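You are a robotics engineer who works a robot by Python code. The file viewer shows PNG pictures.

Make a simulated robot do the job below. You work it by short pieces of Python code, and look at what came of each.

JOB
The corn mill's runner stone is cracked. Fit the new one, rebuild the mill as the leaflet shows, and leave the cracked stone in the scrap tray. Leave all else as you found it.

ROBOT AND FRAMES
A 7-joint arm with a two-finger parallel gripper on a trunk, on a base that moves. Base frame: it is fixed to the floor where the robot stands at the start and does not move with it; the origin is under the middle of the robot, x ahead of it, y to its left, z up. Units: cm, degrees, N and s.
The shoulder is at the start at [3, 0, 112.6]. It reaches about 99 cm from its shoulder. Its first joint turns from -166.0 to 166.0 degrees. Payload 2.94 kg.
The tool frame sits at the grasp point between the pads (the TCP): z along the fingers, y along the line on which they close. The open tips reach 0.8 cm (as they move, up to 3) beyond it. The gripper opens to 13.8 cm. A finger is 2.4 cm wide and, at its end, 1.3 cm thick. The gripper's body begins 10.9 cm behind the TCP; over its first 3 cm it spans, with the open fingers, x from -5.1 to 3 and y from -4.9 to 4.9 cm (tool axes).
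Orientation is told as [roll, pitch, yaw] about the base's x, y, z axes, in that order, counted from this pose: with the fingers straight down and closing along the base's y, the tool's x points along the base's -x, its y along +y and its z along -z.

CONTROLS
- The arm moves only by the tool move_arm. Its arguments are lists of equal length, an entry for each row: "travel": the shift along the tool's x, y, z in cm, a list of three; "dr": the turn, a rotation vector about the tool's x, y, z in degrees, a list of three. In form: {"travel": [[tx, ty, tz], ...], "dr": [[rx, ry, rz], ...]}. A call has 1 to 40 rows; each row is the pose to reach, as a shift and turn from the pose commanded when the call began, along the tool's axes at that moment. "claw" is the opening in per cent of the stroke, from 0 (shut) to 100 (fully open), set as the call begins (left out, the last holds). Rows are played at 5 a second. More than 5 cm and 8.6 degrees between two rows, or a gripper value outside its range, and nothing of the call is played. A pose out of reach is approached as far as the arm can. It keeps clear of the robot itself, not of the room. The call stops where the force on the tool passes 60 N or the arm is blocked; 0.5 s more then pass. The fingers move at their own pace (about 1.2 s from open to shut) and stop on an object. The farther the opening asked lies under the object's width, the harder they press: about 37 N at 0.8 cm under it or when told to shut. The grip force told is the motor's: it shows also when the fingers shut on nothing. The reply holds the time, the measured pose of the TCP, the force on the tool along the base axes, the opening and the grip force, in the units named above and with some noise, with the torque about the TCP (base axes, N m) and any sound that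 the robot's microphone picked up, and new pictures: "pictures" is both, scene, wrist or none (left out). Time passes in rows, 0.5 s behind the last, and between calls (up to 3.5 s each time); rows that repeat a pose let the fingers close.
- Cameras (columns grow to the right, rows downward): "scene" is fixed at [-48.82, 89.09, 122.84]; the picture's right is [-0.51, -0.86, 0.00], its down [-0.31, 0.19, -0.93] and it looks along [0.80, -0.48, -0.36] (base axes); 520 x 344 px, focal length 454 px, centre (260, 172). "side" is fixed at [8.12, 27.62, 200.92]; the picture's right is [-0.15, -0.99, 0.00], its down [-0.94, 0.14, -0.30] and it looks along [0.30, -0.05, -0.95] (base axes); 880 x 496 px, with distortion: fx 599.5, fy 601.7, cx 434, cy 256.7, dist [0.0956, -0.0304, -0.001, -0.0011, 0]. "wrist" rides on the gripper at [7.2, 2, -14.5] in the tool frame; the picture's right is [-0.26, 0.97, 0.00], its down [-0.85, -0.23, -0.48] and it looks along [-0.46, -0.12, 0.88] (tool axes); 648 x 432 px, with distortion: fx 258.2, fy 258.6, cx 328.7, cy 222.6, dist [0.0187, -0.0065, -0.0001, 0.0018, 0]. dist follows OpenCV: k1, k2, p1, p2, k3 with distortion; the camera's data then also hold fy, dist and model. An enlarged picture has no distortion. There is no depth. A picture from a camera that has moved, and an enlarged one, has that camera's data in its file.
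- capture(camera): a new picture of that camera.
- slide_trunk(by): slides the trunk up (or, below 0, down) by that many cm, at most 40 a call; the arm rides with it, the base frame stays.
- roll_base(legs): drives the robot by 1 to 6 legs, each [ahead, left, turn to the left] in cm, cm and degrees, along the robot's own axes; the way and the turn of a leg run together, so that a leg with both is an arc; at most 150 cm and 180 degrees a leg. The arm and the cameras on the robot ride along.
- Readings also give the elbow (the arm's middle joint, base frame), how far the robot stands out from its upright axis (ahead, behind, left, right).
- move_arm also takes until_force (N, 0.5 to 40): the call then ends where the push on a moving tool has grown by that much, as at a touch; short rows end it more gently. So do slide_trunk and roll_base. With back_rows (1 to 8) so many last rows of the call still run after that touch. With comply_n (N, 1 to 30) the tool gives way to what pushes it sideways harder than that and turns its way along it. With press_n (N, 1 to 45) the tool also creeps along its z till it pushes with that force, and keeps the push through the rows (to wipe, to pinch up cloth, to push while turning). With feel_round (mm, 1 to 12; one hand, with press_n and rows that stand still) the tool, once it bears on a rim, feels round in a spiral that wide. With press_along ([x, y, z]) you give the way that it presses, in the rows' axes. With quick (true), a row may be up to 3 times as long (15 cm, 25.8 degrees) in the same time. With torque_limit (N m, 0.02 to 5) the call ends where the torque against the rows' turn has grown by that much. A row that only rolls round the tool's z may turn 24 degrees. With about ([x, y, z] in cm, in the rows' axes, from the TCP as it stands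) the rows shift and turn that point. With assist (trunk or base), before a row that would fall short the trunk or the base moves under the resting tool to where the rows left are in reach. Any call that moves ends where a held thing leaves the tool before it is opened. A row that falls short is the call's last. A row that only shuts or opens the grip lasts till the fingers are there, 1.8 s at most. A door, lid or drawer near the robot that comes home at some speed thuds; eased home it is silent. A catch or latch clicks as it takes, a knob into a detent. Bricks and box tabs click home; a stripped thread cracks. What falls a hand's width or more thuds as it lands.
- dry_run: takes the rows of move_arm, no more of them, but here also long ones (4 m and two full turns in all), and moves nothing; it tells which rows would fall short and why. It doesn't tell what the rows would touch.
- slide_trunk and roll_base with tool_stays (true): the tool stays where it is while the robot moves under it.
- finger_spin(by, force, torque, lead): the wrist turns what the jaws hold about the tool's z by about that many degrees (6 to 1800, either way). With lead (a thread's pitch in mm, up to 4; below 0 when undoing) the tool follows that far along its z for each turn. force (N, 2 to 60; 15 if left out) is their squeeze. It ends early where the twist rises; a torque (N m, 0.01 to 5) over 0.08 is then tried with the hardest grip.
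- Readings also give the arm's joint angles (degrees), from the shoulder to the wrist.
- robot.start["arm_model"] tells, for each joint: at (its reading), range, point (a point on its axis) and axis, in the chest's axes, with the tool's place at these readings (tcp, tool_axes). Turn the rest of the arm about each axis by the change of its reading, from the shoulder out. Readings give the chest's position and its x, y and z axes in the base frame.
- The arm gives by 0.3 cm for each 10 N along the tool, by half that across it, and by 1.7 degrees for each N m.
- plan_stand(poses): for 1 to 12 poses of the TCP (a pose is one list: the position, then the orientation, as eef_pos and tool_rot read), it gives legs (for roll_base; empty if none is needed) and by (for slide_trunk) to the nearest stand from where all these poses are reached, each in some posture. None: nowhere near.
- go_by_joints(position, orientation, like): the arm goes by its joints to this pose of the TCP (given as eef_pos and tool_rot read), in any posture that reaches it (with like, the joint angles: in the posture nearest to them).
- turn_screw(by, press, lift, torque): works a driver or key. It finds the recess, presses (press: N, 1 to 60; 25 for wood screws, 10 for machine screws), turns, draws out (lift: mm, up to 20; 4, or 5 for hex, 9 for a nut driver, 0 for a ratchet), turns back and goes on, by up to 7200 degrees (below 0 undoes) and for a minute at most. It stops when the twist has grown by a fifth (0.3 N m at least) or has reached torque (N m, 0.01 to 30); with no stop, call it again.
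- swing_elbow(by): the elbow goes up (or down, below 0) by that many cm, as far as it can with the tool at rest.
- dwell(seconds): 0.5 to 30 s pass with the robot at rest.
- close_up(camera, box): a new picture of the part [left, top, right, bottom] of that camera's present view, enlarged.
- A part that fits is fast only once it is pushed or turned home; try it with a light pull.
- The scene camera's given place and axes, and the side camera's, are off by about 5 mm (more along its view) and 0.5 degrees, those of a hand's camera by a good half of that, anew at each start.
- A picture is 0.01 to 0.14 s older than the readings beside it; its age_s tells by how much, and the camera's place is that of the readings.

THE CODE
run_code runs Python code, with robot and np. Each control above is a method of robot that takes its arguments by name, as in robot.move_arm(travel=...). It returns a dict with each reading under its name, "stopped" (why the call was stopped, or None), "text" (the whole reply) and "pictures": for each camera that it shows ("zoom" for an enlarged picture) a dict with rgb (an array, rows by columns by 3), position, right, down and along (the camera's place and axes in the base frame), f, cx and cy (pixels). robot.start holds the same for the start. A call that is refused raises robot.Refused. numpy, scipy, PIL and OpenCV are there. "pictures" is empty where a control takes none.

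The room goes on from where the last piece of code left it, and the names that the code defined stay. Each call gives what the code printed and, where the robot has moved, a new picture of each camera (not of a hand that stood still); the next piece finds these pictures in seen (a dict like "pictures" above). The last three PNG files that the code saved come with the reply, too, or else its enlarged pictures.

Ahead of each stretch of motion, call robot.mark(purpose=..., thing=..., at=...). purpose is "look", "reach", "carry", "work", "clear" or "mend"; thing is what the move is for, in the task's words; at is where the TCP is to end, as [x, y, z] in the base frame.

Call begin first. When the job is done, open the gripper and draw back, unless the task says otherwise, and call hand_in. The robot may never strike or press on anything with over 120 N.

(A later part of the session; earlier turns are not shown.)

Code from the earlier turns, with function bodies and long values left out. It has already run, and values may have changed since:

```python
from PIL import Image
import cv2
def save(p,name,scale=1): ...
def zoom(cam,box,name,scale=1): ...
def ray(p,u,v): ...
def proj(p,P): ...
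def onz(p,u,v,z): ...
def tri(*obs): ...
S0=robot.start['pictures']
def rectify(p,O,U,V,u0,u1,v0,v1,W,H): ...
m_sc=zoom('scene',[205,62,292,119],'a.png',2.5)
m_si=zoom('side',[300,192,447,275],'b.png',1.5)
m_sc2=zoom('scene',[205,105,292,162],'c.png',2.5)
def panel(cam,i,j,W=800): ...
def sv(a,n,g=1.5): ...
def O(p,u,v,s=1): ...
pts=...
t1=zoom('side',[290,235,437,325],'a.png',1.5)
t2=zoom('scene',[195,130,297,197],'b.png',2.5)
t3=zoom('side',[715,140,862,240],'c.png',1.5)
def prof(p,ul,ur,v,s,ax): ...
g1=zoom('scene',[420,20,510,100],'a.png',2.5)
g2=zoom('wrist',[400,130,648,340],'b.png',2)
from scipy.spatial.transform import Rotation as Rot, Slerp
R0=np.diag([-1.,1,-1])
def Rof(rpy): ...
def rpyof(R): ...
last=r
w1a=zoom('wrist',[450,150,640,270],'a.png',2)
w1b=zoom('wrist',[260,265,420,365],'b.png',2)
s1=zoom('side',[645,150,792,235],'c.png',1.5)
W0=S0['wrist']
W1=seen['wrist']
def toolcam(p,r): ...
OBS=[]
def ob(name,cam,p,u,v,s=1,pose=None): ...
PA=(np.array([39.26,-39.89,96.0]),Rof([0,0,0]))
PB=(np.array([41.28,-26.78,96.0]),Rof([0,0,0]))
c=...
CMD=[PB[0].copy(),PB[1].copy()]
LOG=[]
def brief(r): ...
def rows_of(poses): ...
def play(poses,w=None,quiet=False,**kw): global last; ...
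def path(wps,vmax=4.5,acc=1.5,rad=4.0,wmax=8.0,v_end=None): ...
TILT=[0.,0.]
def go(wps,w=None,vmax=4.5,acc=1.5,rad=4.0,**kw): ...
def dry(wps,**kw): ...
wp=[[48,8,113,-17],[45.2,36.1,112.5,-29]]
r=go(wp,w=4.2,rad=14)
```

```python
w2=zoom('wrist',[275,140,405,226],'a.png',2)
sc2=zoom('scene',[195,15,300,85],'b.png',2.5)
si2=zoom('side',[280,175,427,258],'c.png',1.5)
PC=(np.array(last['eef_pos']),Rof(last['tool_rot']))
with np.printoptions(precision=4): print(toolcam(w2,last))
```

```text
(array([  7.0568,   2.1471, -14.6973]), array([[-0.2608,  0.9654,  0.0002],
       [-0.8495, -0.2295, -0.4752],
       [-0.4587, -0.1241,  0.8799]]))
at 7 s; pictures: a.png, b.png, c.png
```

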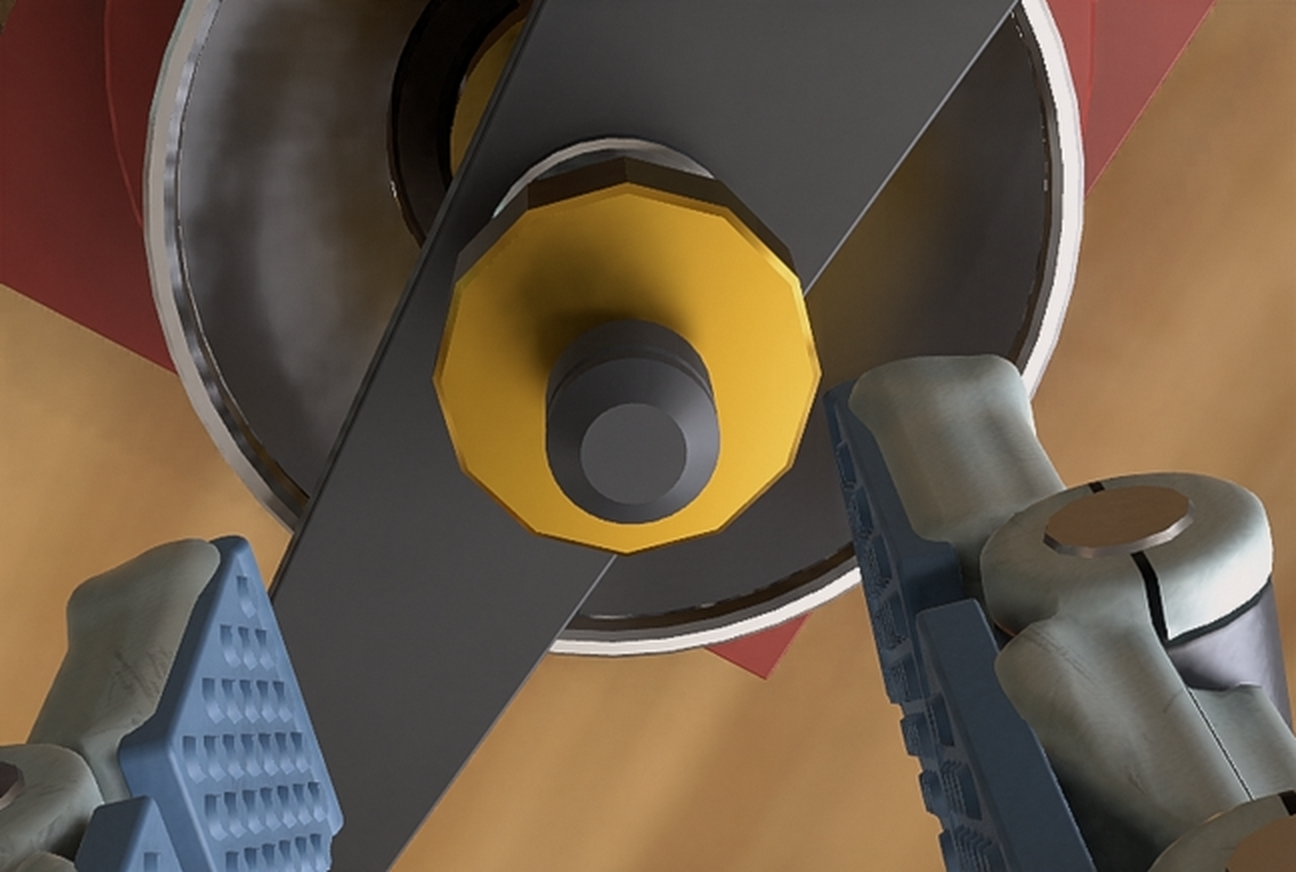

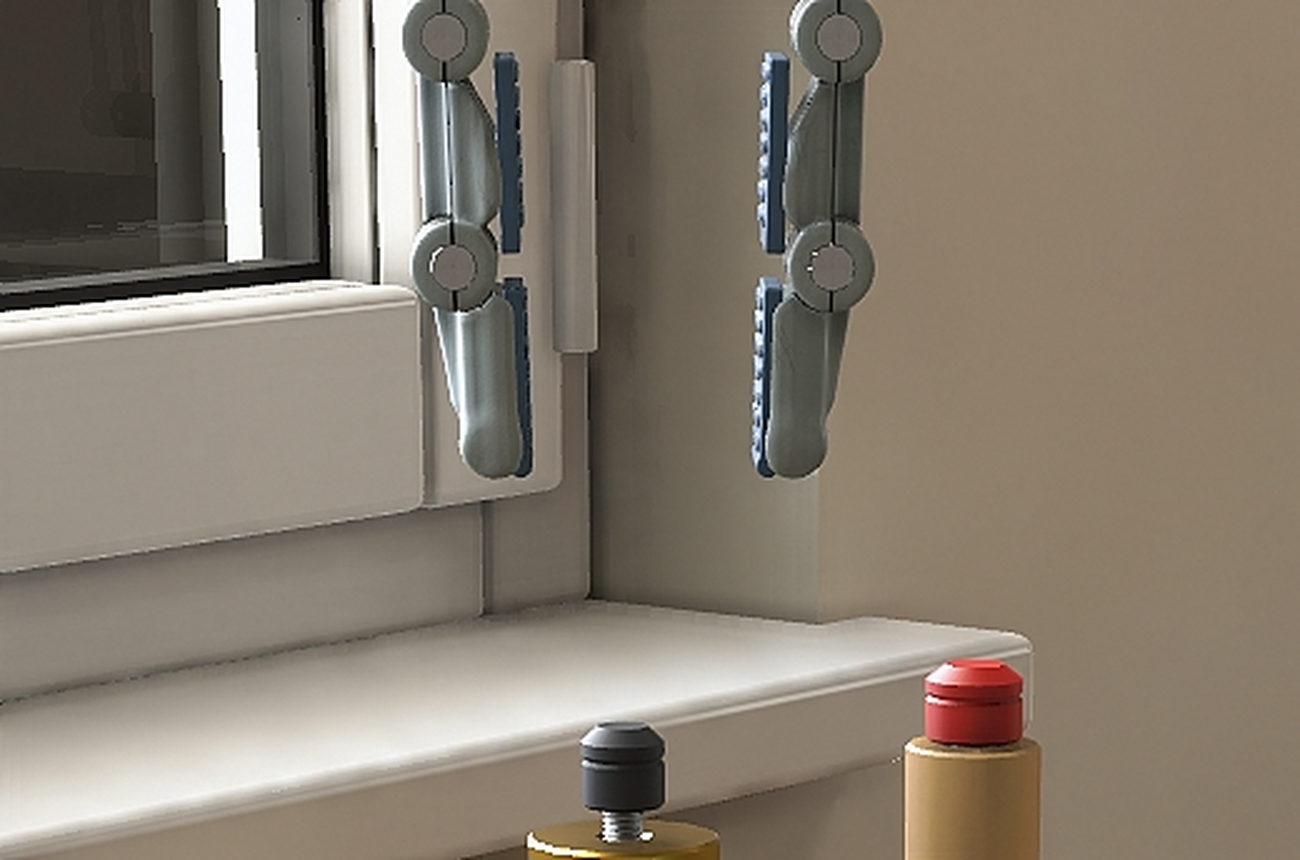

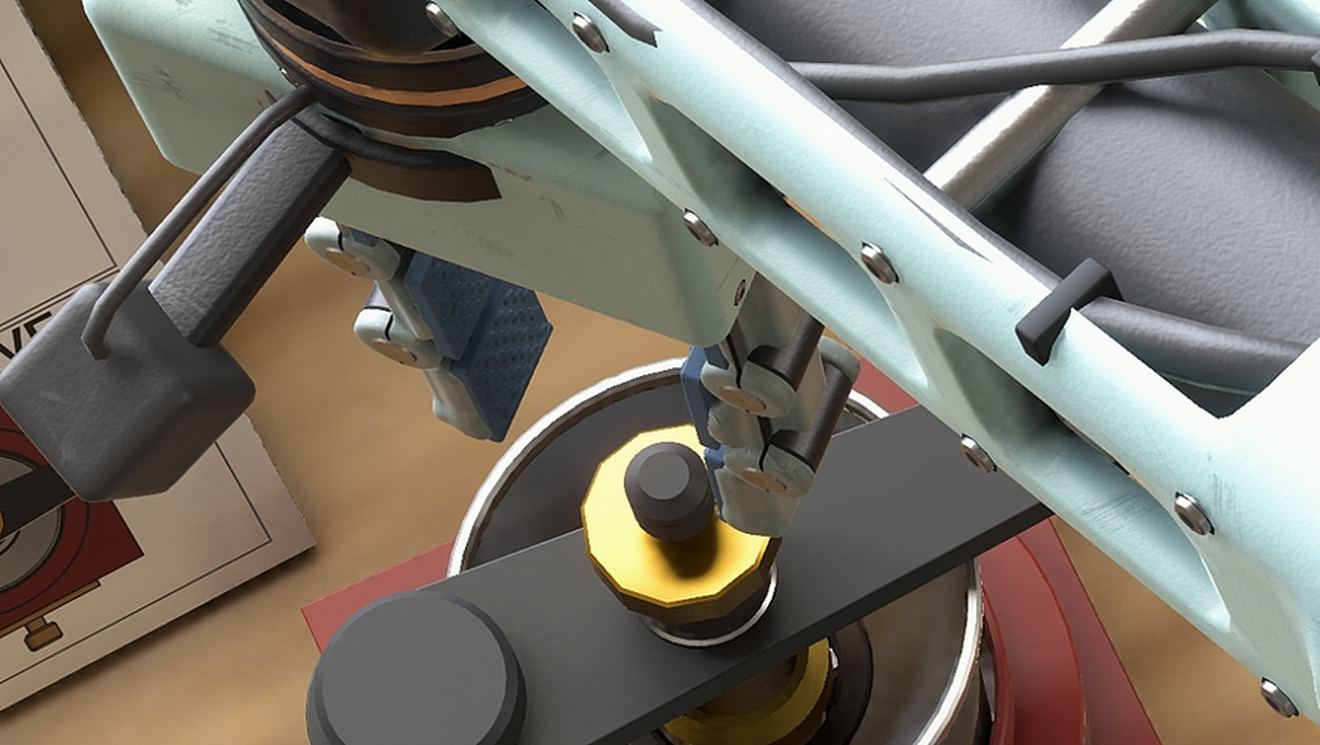

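```python
w2b=zoom('wrist',[250,50,430,175],'a.png',2)
w2c=zoom('wrist',[170,215,330,345],'b.png',2)
w2d=zoom('wrist',[470,85,570,180],'c.png',2)
```

```text
at 7 s; pictures: a.png, b.png, c.png
```

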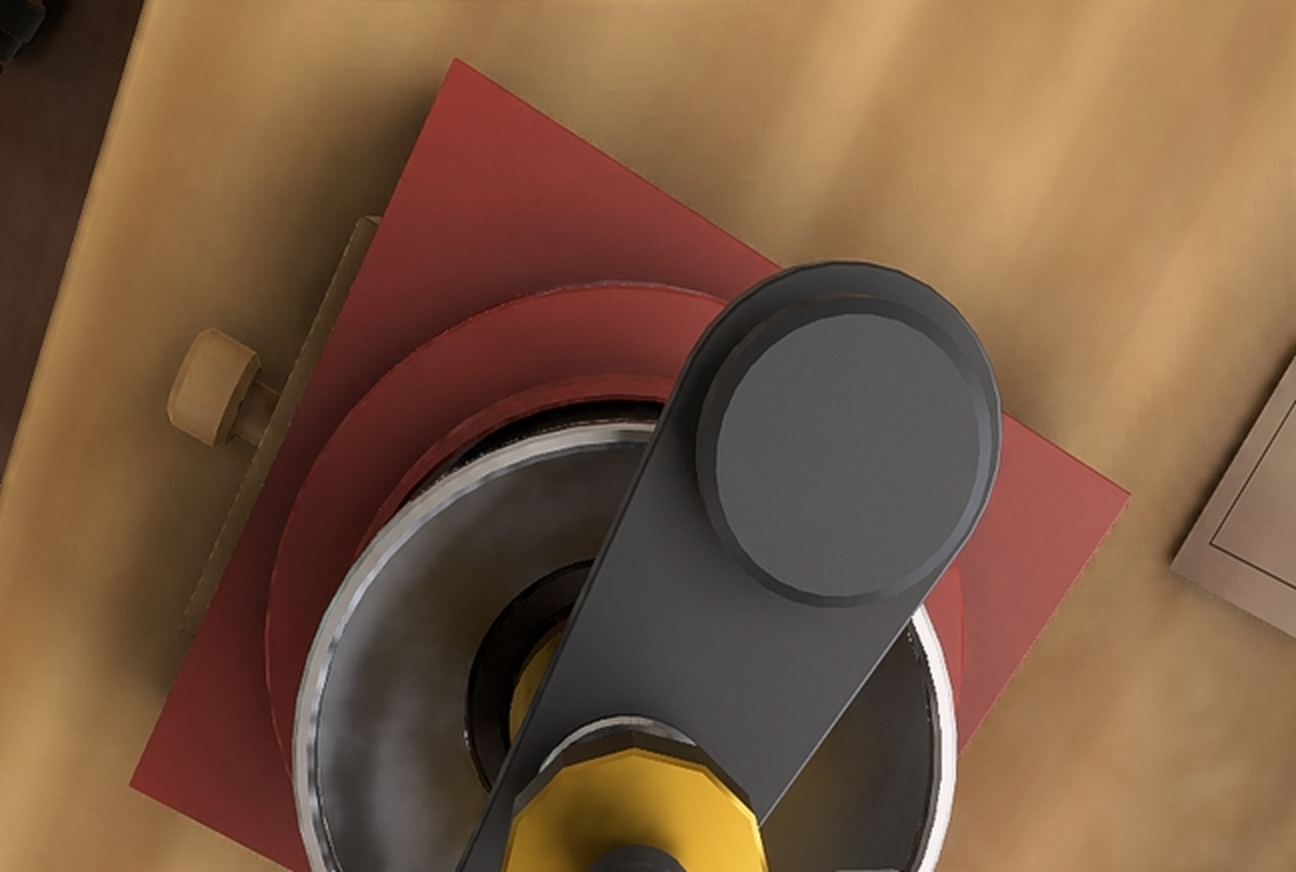

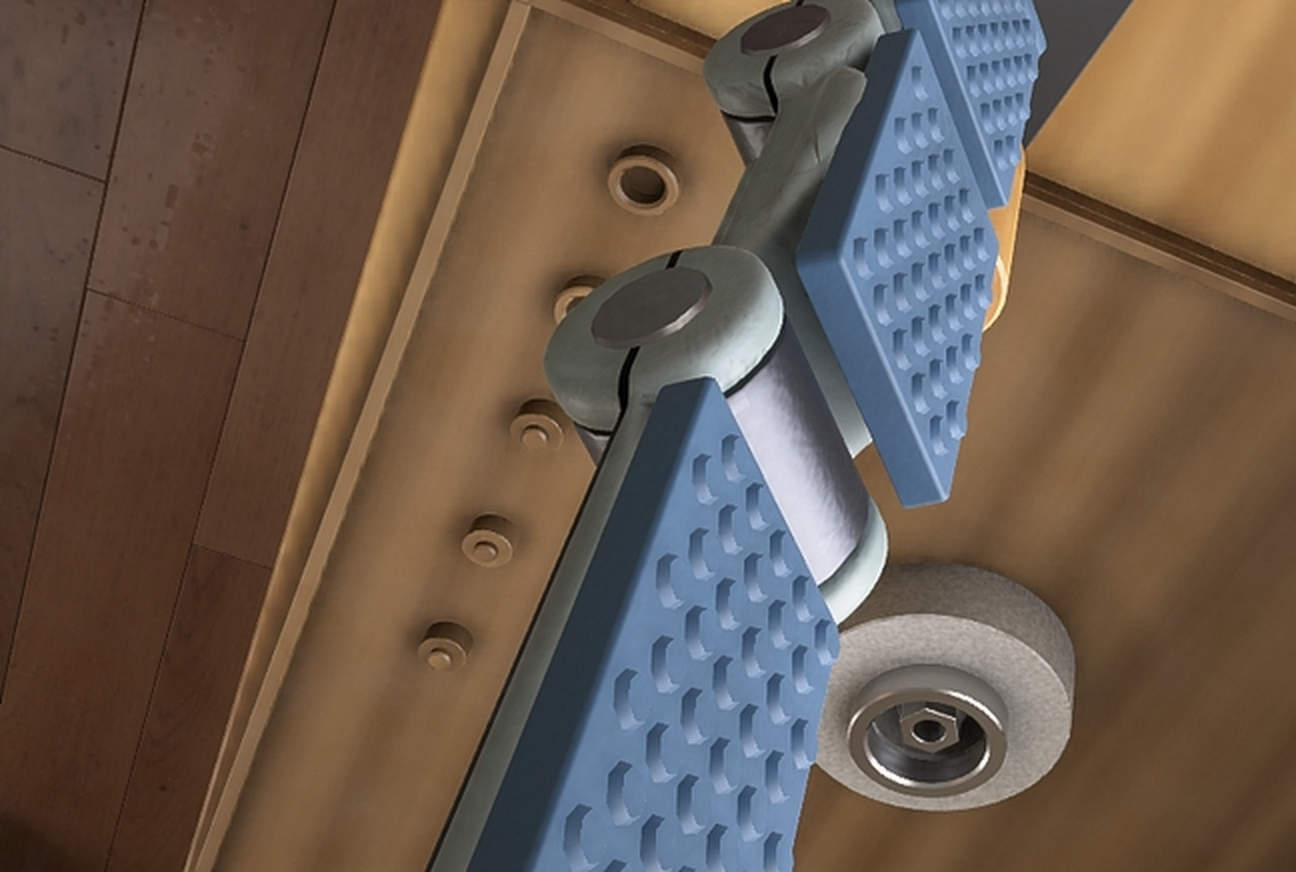

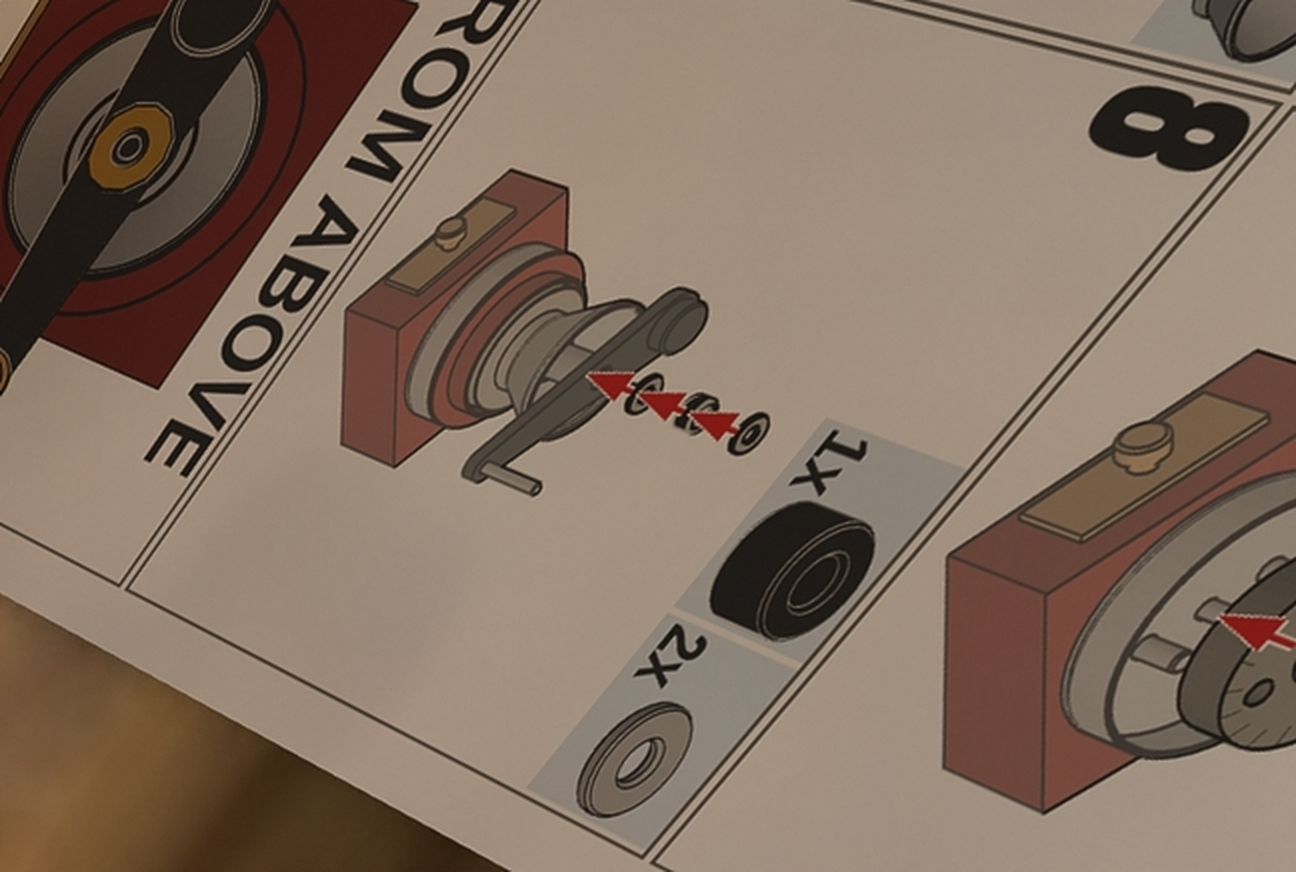

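```python
from scipy.optimize import least_squares
POS={'A':[PA[0],PA[1],13.8],'B':[PB[0],PB[1],13.8],'C':[np.array([45.27,36.19,112.41]),Rof([0.15,-0.15,-28.95]),4.13]}
OBS=[(n,c,p,u,v,(None if q is None else ('A' if q is PA else 'B'))) for n,c,p,u,v,q in OBS]
def obs(cam,p,s,pose,**k):
    for n,a in k.items(): ob(n,cam,p,*a,s,pose)
obs('scene',sc2,2.5,'C',J1p=(445,35),J1m=(838,36),J2p=(454,267),J2m=(831,267))
obs('side',si2,1.5,'C',J1p=(346,262),J1m=(743,398),J2p=(394,351),J2m=(763,479),cap=(661,476),cw=(412,680))
obs('wrist',w2,2,'C',J2p=(1117,518),cap=(633.5,453.5),c5=(766,679))
obs('side',m_si,1.5,None,c5=(771,166),c3=(122,457))
obs('wrist',w2c,2,'C',J2m=(785,27),J1m=(651,306),cup1=(643,184),p1=(534,437),p2=(486,551),p3=(440,659),stone=(927,741))
obs('wrist',w2b,2,'C',c1=(455,57),c2=(130,785),c3=(1131,493),cw=(848,455))
obs('wrist',w1a,2,'B',J2p=(357,248),J1p=(883,537));obs('wrist',g2,2,'A',J2p=(627,220),J1p=(941,392))
obs('side',s1,1.5,'B',J1p=(285,601),J2p=(216,671));obs('side',t3,1.5,'A',J1p=(420,582),J2p=(340,642));obs('scene',g1,2.5,'A',J1p=(638,484),J2p=(618,628))
def orth(M):
    U,_,Vt=np.linalg.svd(M);return U@Vt
NOM={c:(np.array(S0[c]['position']),orth(np.array([S0[c][k] for k in('right','down','along')]))) for c in('scene','side')}
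NOM['wrist']=(np.array([7.2,2,-14.5]),orth(np.array([[-0.2622,0.965,0],[-0.8487,-0.2306,-0.476],[-0.4594,-0.1249,0.8794]])))
CAL={};PT={};PCOR={};FG=np.array([1.3,1.4,3.0,-10.4,6.7,4.2])
def fing(n,w,g=None):
    g=FG if g is None else g
    y=w/2+g[1];z=g[3]+np.sqrt(g[4]**2-(y-g[2])**2)+(g[5] if n[1]=='2' else 0)
    return np.array([g[0],y if n[2]=='p' else -y,z])
def bundle(verbose=True):
    global FG
    names=sorted({o[0] for o in OBS if not o[0].startswith('J')});pn=sorted(POS)
    X0=[]
    for n in names:
        if n in PT: X0.append(PT[n])
        elif n.startswith('T_'): X0.append([0,5,-14])
        else: X0.append(tri(*[(o[2],o[3],o[4]) for o in OBS if o[0]==n])[0])
    x0=np.r_[np.zeros(18),FG,np.zeros(6*len(pn)),np.ravel(X0)]
    def un(x):
        cal={c:(NOM[c][0]+x[6*i:6*i+3],NOM[c][1]@Rot.from_rotvec(x[6*i+3:6*i+6],degrees=True).as_matrix()) for i,c in enumerate(('scene','side','wrist'))}
        pc={k:(POS[k][0]+x[24+6*i:27+6*i],Rot.from_rotvec(x[27+6*i:30+6*i],degrees=True).as_matrix()@POS[k][1]) for i,k in enumerate(pn)}
        return cal,x[18:24],pc,dict(zip(names,x[24+6*len(pn):].reshape(-1,3)))
    def f(x):
        cal,g,pc,P=un(x);res=[]
        for n,c,p,u,v,k in OBS:
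            if n[0]=='J': X=pc[k][0]+pc[k][1]@fing(n,POS[k][2],g)
            elif n.startswith('T_'): X=pc[k][0]+pc[k][1]@P[n]
            else: X=P[n]
            if c=='wrist': X=pc[k][1].T@(X-pc[k][0])
            q=cal[c][1]@(X-cal[c][0]); sg=np.hypot(0.7,0.012*p['f']/q[2])
            res+=[(p['cx']+p['f']*q[0]/q[2]-u-PXO)/sg,(p['cy']+p['f']*q[1]/q[2]-v-PXO)/sg]
        res+=list(x[:18]/np.r_[[.5]*3,[.4]*3,[.5]*3,[.4]*3,[.25]*3,[.25]*3])
        res+=list((g-np.array([1.3,1.4,3.0,-10.4,6.7,4.2]))/np.array([.15,.3,.5,.5,.5,.3]))
        res+=list(x[24:24+6*len(pn)]/np.tile([.06]*3+[.1]*3,len(pn)))
        for a,b in[('c1','c2'),('c1','c3'),('c1','c5'),('p1','p2'),('p1','p3'),('p1','p4')]: res.append((P[a][2]-P[b][2])/.02)
        return np.array(res)
    s=least_squares(f,x0,loss='soft_l1',f_scale=2)
    cal,FG,pc,P=un(s.x);CAL.update(cal);PT.update(P);PCOR.update(pc)
    rr=f(s.x)[:2*len(OBS)].reshape(-1,2)
    print('cost',s.cost,'rms',np.sqrt((rr**2).mean()))
    if verbose:
        print(s.x[:18].reshape(3,6),FG);print(s.x[24:24+6*len(pn)].reshape(-1,6))
        for o,e in zip(OBS,rr):
            if np.abs(e).max()>2.2: print('  out',o[0],o[1],o[5],e)
        for n in names: print(n,P[n])
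PXO=0;bundle(False);PXO=.5;bundle()
```

```text
code14:21: RuntimeWarning: invalid value encountered in sqrt
  y=w/2+g[1];z=g[3]+np.sqrt(g[4]**2-(y-g[2])**2)+(g[5] if n[1]=='2' else 0)
cost 477.6780432403568 rms 11.867098749876424
cost 476.2455669007152 rms 11.848971987408502
[[ 0.73  0.26 -0.46  0.02 -0.24  0.28]
 [ 0.77  0.33  0.12 -0.11  0.08  0.07]
 [-0.   -0.23  0.08 -0.28 -0.34  0.28]] [  1.33   1.42   3.6  -11.21   6.26   4.03]
[[ 0.03 -0.04 -0.06 -0.1  -0.12 -0.04]
 [-0.04  0.06 -0.   -0.08  0.02 -0.01]
 [-0.01 -0.02  0.07 -0.06 -0.01  0.14]]
  out p3 wrist A [-141.82   62.31]
  out J1p side C [2.82 0.37]
  out J1m side C [-4.45 -1.01]
  out J2m wrist C [-3.34  0.92]
  out J2p wrist B [ 2.92 -1.52]
  out J2p wrist A [ 2.54 -1.19]
T_a [ -2.08   4.74 -16.69]
T_b [  2.13   4.78 -16.73]
T_c [ -2.07   4.74 -12.49]
T_d [  2.13   4.76 -12.53]
c1 [36.14 41.44 86.28]
c2 [40.85 26.19 86.29]
c3 [51.31 46.17 86.28]
c4 [36.15 41.45 80.43]
c5 [56.05 30.9  86.28]
cap [ 46.11  36.2  104.75]
cup1 [49.29  9.06 81.63]
cup2 [51.15  3.85 81.57]
cw [ 44.35  41.93 100.14]
p1 [52.97 -1.32 81.93]
p2 [54.89 -6.79 81.92]
p3 [ 56.77 -12.2   81.94]
p4 [ 67.26 -21.72  81.92]
p5 [ 69.26 -27.37  81.97]
red [ 49.2   26.14 104.78]
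stone [70.   -0.06 84.63]
at 7 s; pictures: none, as the robot has not moved
```

```python
OBS=[o for o in OBS if not(o[0]=='p3' and o[1]=='wrist' and o[5]=='A')]
PXO=0;bundle(False);PXO=.5;bundle()
def fix(p,cam,pose=None):
    q=dict(p);o,M=CAL[cam]
    if cam=='wrist' and pose is not None: o=pose[0]+pose[1]@o;M=M@pose[1].T
    q.update(position=o,right=M[0],down=M[1],along=M[2],cx=p['cx']-PXO,cy=p['cy']-PXO);return q
for n in('p1','p2','p3'):print(n,proj(fix(g2,'wrist',PCOR['A']),PT[n])*2)
AX=PT['cap'][:2].copy()
A=fix(m_sc,'scene');B=fix(m_sc2,'scene')
for n,a in dict(captop=(572,632,185),capsh=(551,653,208),capbot=(553,653,279),nuttop=(487,720,323),nutbot=(488,720,392),nutneck=(547,660,422),w1top=(509,697,427),w1bot=(509,697,448),spr=(525,689,500),w2top=(512,700,539),w2bot=(512,700,560),hoprim=(275,943,662),tube=(525,690,690)).items(): print(n,prof(A,*a,2.5,AX))
for n,a in dict(hoprimbot=(275,943,47),necktop=(414,805,285),neckbot=(415,805,350),stonetop=(307,912,362),redtop=(270,948,385),redbot=(273,948,485),pantop=(184,1038,510),panbot=(187,1038,650)).items(): print(n,prof(B,*a,2.5,AX))
def ontool(p,u,v,s,pose,axis,val):
    o,d=ray(*O(p,u,v,s))
    if pose is not None: o=pose[1].T@(o-pose[0]);d=pose[1].T@d
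    return o+d*(val-o[axis])/d[axis]
for a in[(530,474),(492,478),(753,472),(796,478),(524,279)]: print('tip',ontool(fix(sc2,'scene'),*a,2.5,PCOR['C'],0,1.2))
for a in[(243,537),(826,390)]: print('tipw',ontool(fix(w2,'wrist'),*a,2,None,0,1.15))
print(ontool(fix(w2,'wrist'),343,820,2,None,0,-1.15))
for w in(0,1.6,2.6,3,3.6,4.13,5.6,7,10.8,12.5,13.8):print(w,fing('J2p',w))
```

```text
cost 69.486331643602 rms 0.92222464101648
cost 68.65562457701897 rms 0.915097518987338
[[ 0.67  0.26 -0.44  0.02 -0.25  0.26]
 [ 0.79  0.28  0.14 -0.14  0.06  0.06]
 [-0.01 -0.25  0.09 -0.21 -0.37  0.34]] [  1.33   1.42   3.6  -11.2    6.26   4.04]
[[ 0.01 -0.02 -0.03 -0.04 -0.06  0.  ]
 [-0.02  0.04 -0.03 -0.09 -0.02 -0.01]
 [-0.01 -0.03  0.08 -0.1   0.01  0.1 ]]
  out J1p side C [2.46 0.24]
  out J1m side C [-4.74 -0.92]
  out J2m wrist C [-3.36  0.85]
  out J2p wrist B [ 2.56 -1.38]
  out J1p wrist B [-2.21  1.23]
  out J2p wrist A [ 2.25 -1.08]
  out J2p side A [-2.29  0.32]
T_a [ -2.1    4.73 -16.65]
T_b [  2.12   4.77 -16.69]
T_c [ -2.08   4.73 -12.45]
T_d [  2.12   4.75 -12.48]
c1 [36.13 41.45 86.26]
c2 [40.85 26.2  86.27]
c3 [51.31 46.19 86.26]
c4 [36.14 41.46 80.41]
c5 [56.05 30.92 86.26]
cap [ 46.11  36.2  104.74]
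cup1 [49.29  9.07 81.61]
cup2 [51.14  3.85 81.55]
cw [ 44.35  41.94 100.12]
p1 [52.97 -1.31 81.9 ]
p2 [54.89 -6.78 81.89]
p3 [ 56.8  -12.22  81.9 ]
p4 [ 67.24 -21.69  81.9 ]
p5 [ 69.23 -27.33  81.97]
red [ 49.2   26.14 104.76]
stone [70.   -0.04 84.61]
p1 [1392.06  244.64]
p2 [1154.03  349.26]
p3 [940.22 443.91]
captop ('dia 0.95', array([ 46.11,  36.2 , 104.74]))
capsh ('dia 1.61', array([ 46.11,  36.2 , 104.38]))
capbot ('dia 1.59', array([ 46.11,  36.2 , 103.26]))
nuttop ('dia 3.71', array([ 46.11,  36.2 , 102.57]))
nutbot ('dia 3.71', array([ 46.11,  36.2 , 101.47]))
nutneck ('dia 1.81', array([ 46.12,  36.21, 100.98]))
w1top ('dia 3.01', array([ 46.12,  36.22, 100.9 ]))
w1bot ('dia 3.01', array([ 46.12,  36.22, 100.57]))
spr ('dia 2.64', array([46.09, 36.17, 99.73]))
w2top ('dia 3.03', array([46.11, 36.19, 99.09]))
w2bot ('dia 3.03', array([46.11, 36.19, 98.75]))
hoprim ('dia 10.83', array([46.09, 36.16, 97.08]))
tube ('dia 2.68', array([46.1 , 36.19, 96.62]))
hoprimbot ('dia 10.85', array([46.09, 36.16, 96.63]))
necktop ('dia 6.43', array([46.1 , 36.19, 92.64]))
neckbot ('dia 6.44', array([46.11, 36.19, 91.53]))
stonetop ('dia 10.00', array([46.11, 36.19, 91.33]))
redtop ('dia 11.22', array([46.11, 36.2 , 90.93]))
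redbot ('dia 11.23', array([46.11, 36.19, 89.21]))
pantop ('dia 14.23', array([46.1 , 36.19, 88.77]))
panbot ('dia 14.29', array([46.1 , 36.18, 86.31]))
tip [1.2  2.14 2.79]
tip [1.2  2.84 2.87]
tip [ 1.2  -2.01  2.76]
tip [ 1.2  -2.81  2.87]
tip [ 1.2   2.19 -0.69]
tipw [ 1.15 -2.11  2.79]
tipw [1.15 2.14 2.82]
[-1.15 -2.05  2.65]
0 [ 1.33  1.42 -1.29]
1.6 [ 1.33  2.22 -1.05]
2.6 [ 1.33  2.72 -0.96]
3 [ 1.33  2.92 -0.94]
3.6 [ 1.33  3.22 -0.91]
4.13 [ 1.33  3.48 -0.9 ]
5.6 [ 1.33  4.22 -0.93]
7 [ 1.33  4.92 -1.04]
10.8 [ 1.33  6.82 -1.79]
12.5 [ 1.33  7.67 -2.4 ]
13.8 [ 1.33  8.32 -3.04]
at 7 s; pictures: none, as the robot has not moved
```

```python
CMD[0]=PCOR['C'][0].copy()
def tip(w): return fing('J2p',w)[2]+3.77
def cz(cam,P,half,pose=None):
    """close-up round base point P, half-height in cm; returns calibrated picture"""
    pose=pose or (CMD[0].copy(),CMD[1].copy())
    p=fix(S0[cam],cam,pose);u,v=proj(p,P);h=half*p['f']/((np.array(P)-p['position'])@p['along'])
    H,W=S0[cam]['rgb'].shape[:2];wd=h*W/H
    u=np.clip(u,wd,W-wd);v=np.clip(v,h,H-h)
    z=robot.close_up(camera=cam,box=[float(u-wd),float(v-h),float(u+wd),float(v+h)])['pictures']['zoom']
    q=fix(z,cam,pose);q['raw']=z;return q
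def circ(c,r,n=48,R=np.eye(3)):
    t=np.linspace(0,2*np.pi,n,endpoint=False);return np.array(c)+np.stack([r*np.cos(t),r*np.sin(t),0*t],1)@R.T
def show(p,name,s=2,pts=(),g=1.0):
    im=cv2.resize(p['rgb'],None,fx=s,fy=s,interpolation=cv2.INTER_CUBIC)
    if g!=1: im=(255*(im/255.)**(1/g)).astype(np.uint8)
    cols=[(0,255,0),(255,0,255),(0,255,255),(255,255,0),(255,80,0)]
    for i,P in enumerate(pts):
        for u,v in np.atleast_2d(proj(p,P)):
            if abs(u)<5000 and abs(v)<5000: cv2.circle(im,(int(((u+.5)*s-.5)*16),int(((v+.5)*s-.5)*16)),24,cols[i%5],-1,cv2.LINE_AA,4)
    Image.fromarray(im).save(name)
def fpts(w=None):
    w=last['gripper_width'] if w is None else w
    L=[fing(n,w) for n in('J1p','J1m','J2p','J2m')]+[np.array([x,y*w/2,tip(w)-.07]) for x in(-1.2,0,1.2) for y in(-1,1)]
    return CMD[0]+np.array(L)@CMD[1].T
V={}
def look(P=None,pts=(),cams=('wrist','scene','side'),hw=3.0,hs=6.8,g=1.0):
    if P is None: P=CMD[0]-[0,0,2.6]
    for c,n in zip(cams,'abc'):
        V[c]=cz(c,P,{'wrist':hw,'scene':hs,'side':7.4}[c]);show(V[c],n+'.png',{'wrist':2,'scene':2.5,'side':1.5}[c],[fpts()]+list(pts),g)
robot.mark(purpose='reach',thing='spindle cap',at=[46.11,36.2,105.85])
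go([[46.11,36.2,109,-29],[46.11,36.2,105.85,-29]],vmax=2,acc=1)
look(pts=[circ([*AX,104.38],.8)])
```

```text
t 8.5 cmd [ 46.11  36.2  105.85] [  0.   0. -29.] pos [46.03, 36.21, 105.67] [0.1, 0.0, -28.8] F [-0.2, 0.2, -0.1] T [0.03, -0.01, -0.01] w 4.13 0.0 stop: None
   > joints allow a turn about the tool's z of: [110.0, -280.0]
at 8 s; pictures: scene, wrist, side, a.png, b.png, c.png
```

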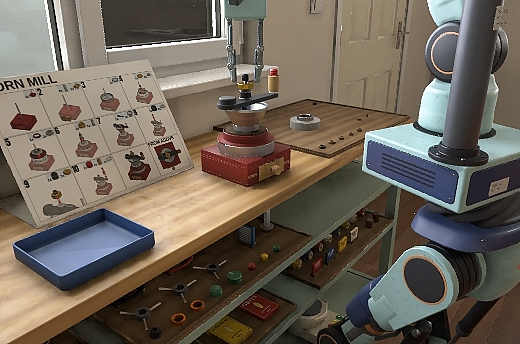

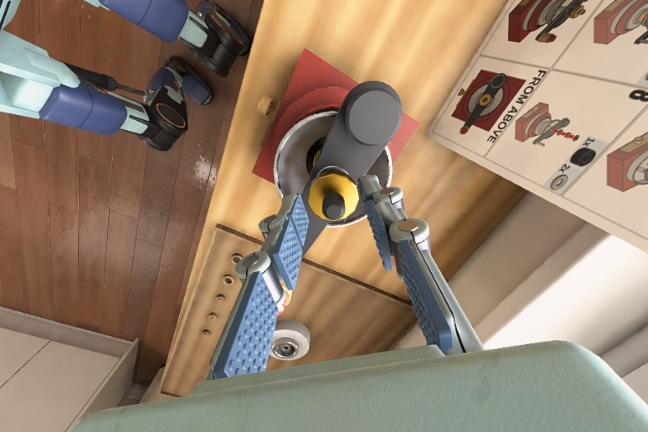

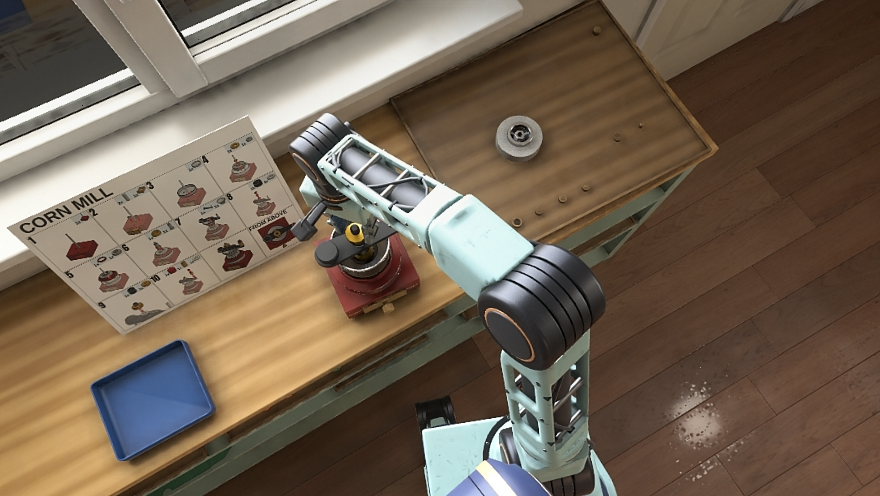

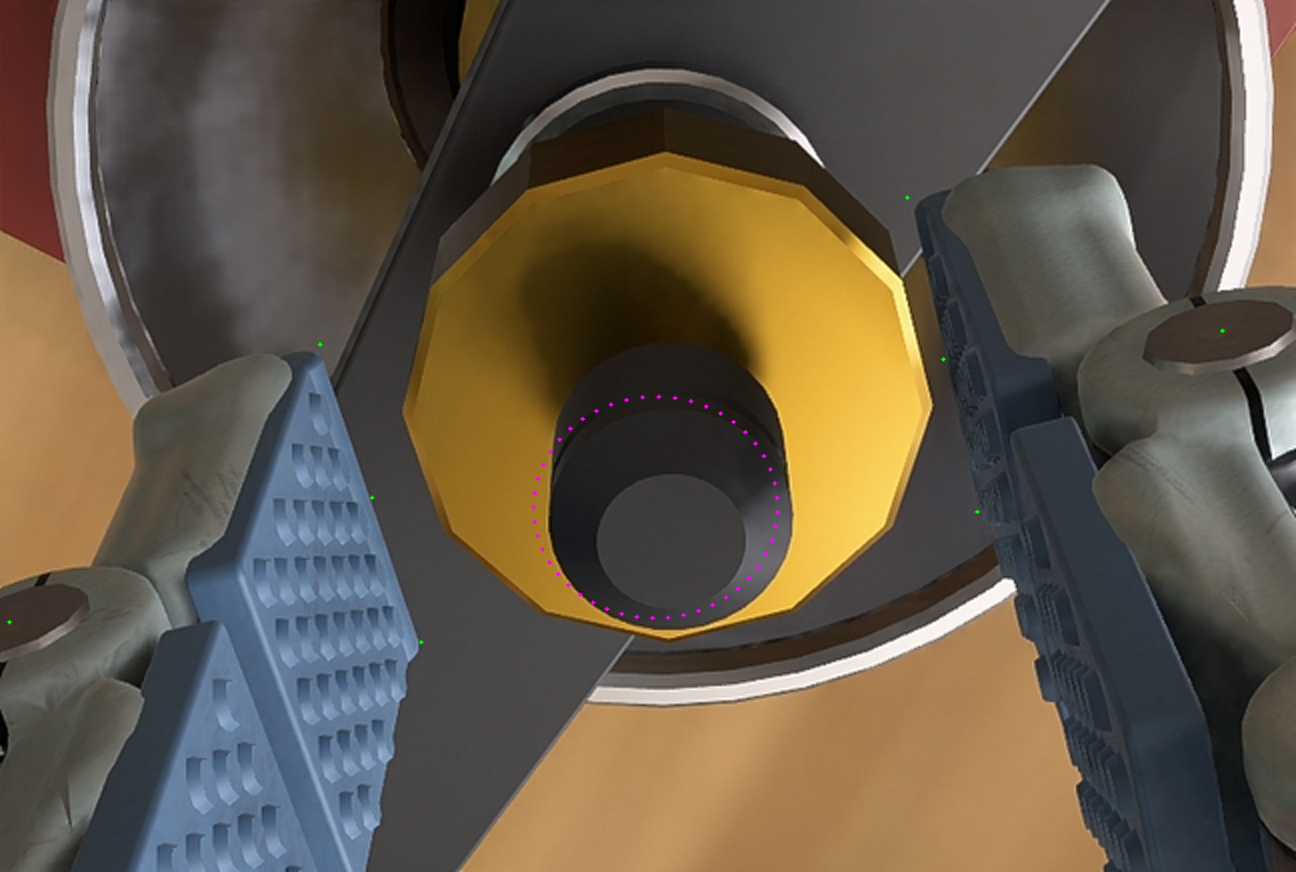

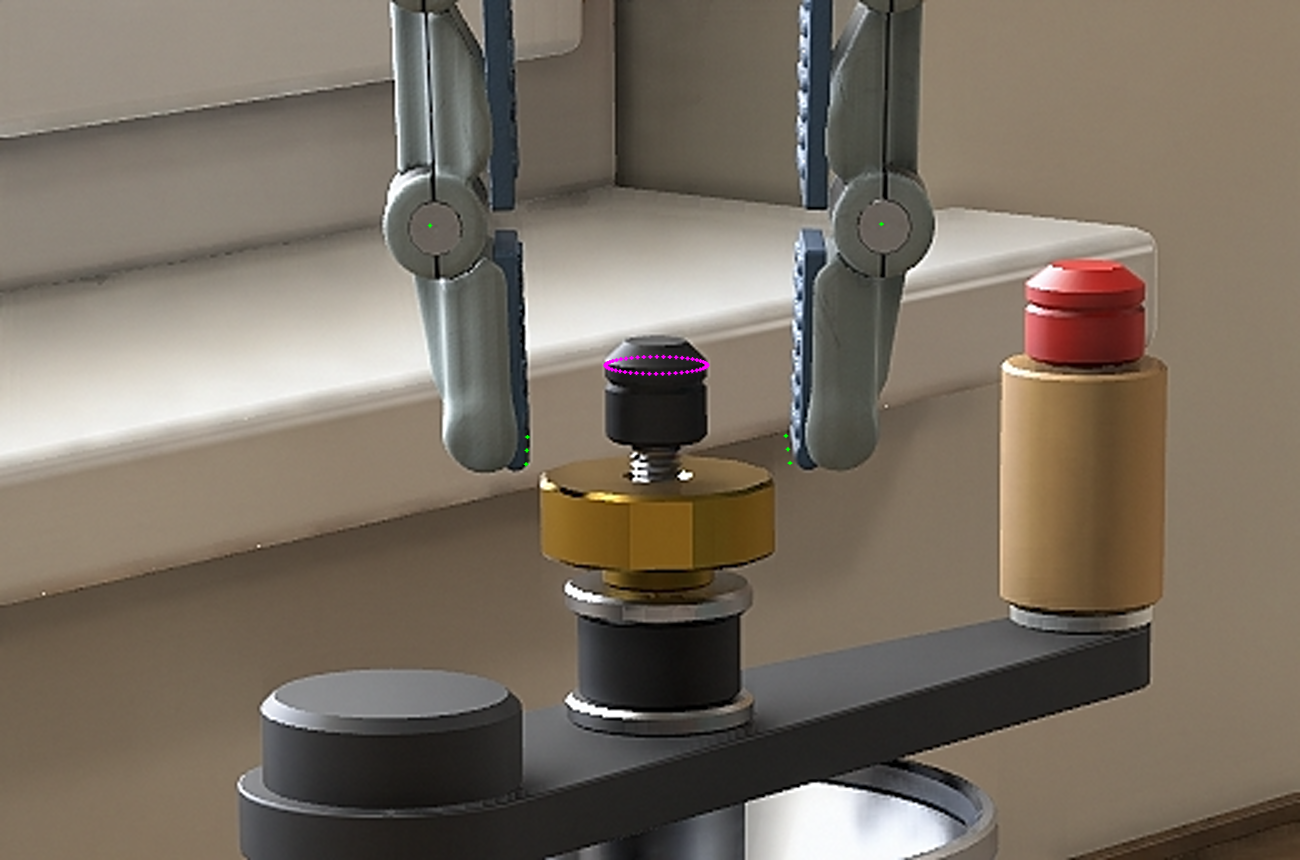

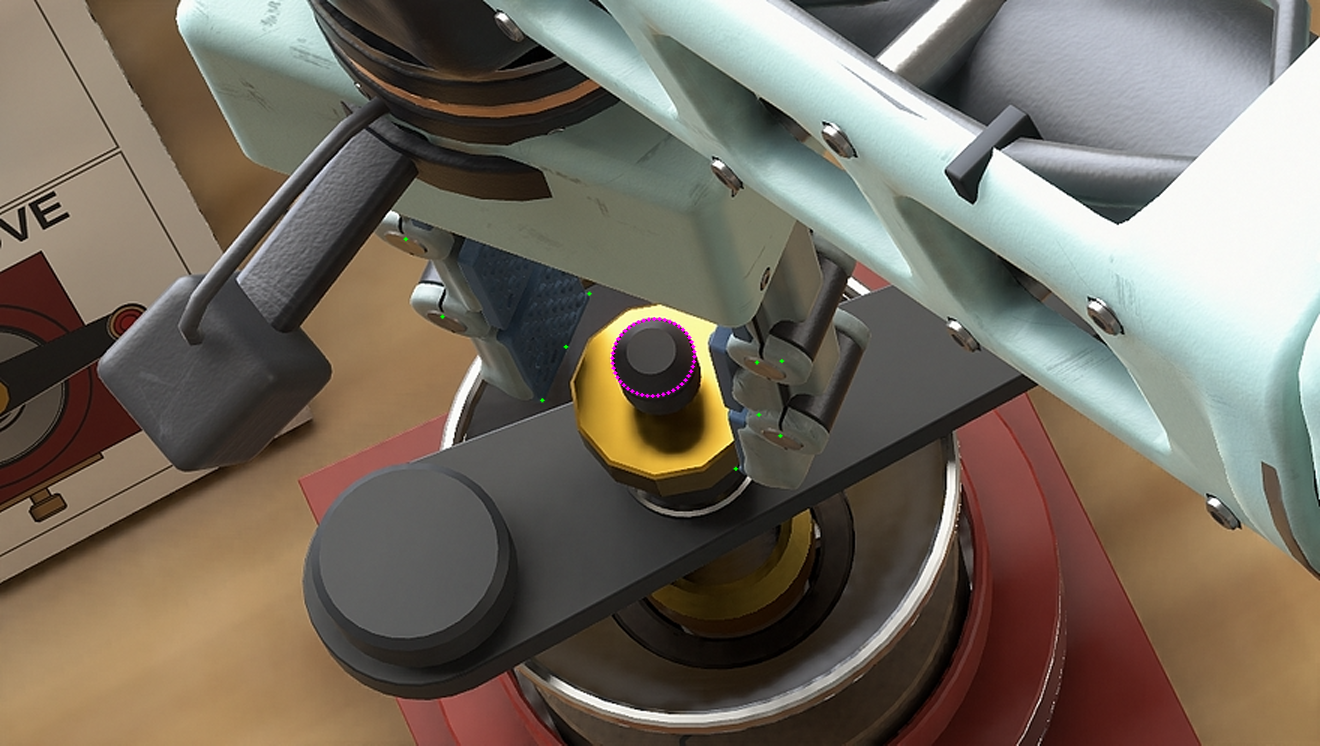

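```python
def addpose(k):
    raw=V['wrist']['raw'];Mr=np.array([raw[a] for a in('right','down','along')]);R=orth(Mr.T@NOM['wrist'][1])
    p2=raw['position']-R@NOM['wrist'][0]
    POS[k]=[(np.array(last['eef_pos'])+p2)/2,orth(R+Rof(last['tool_rot'])),last['gripper_width']]
    print('pose',k,p2,rpyof(R),last['eef_pos'])
def ov(cam,k,**kw): obs(cam,V[cam]['raw'],{'wrist':2,'scene':2.5,'side':1.5}[cam],k,**kw)
addpose('D')
ov('wrist','D',cap=(671.5,541),J2p=(1221,333));ov('scene','D',J2p=(435,228),J2m=(884,227));ov('side','D',J2p=(444,317),J2m=(779,438),J1m=(760,365))
bundle(False);print(PCOR['D'][0],rpyof(PCOR['D'][1]),PT['cap'],FG)
AX=PT['cap'][:2].copy();CMD[0]=PCOR['D'][0].copy()
def hold(n=1,p=None): return [((CMD[0] if p is None else np.array(p,float)).copy(),CMD[1].copy())]*n
play(hold(4,[*AX,105.85]),w=0.7)
robot.mark(purpose='work',thing='spindle cap',at=[*map(float,AX),108.5])
go([[*AX,108.5,-29]],vmax=0.3,until_force=20)
look(pts=[circ([*AX,102.57],1.85)])
```

```text
pose D [ 46.    36.13 105.81] [  0.07  -0.02 -28.83] [46.03, 36.21, 105.67]
cost 76.63973255900675 rms 0.9425605225605224
[ 46.03  36.17 105.77] [  0.09   0.02 -28.86] [ 46.1   36.21 104.7 ] [  1.33   1.41   3.61 -11.21   6.26   4.04]
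t 9.4 cmd [ 46.1   36.21 105.85] [  0.   0. -29.] pos [46.15, 36.2, 105.94] [0.0, 0.0, -28.8] F [-0.8, -1.2, -0.3] T [0.01, 0.02, 0.02] w 1.54 29.5 stop: None
   > mean force: [-0.58, -0.32, 0.34]
   > joints allow a turn about the tool's z of: [110.0, -280.0]
t 11.8 cmd [ 46.1   36.21 108.5 ] [  0.   0. -29.] pos [46.12, 36.27, 108.59] [0.1, 0.0, -28.8] F [-0.7, -0.1, 0.4] T [0.0, 0.01, -0.01] w 1.54 29.1 stop: None
   > joints allow a turn about the tool's z of: [110.0, -280.0]
   > heard: pop
at 12 s; pictures: scene, wrist, side, a.png, b.png, c.png
```

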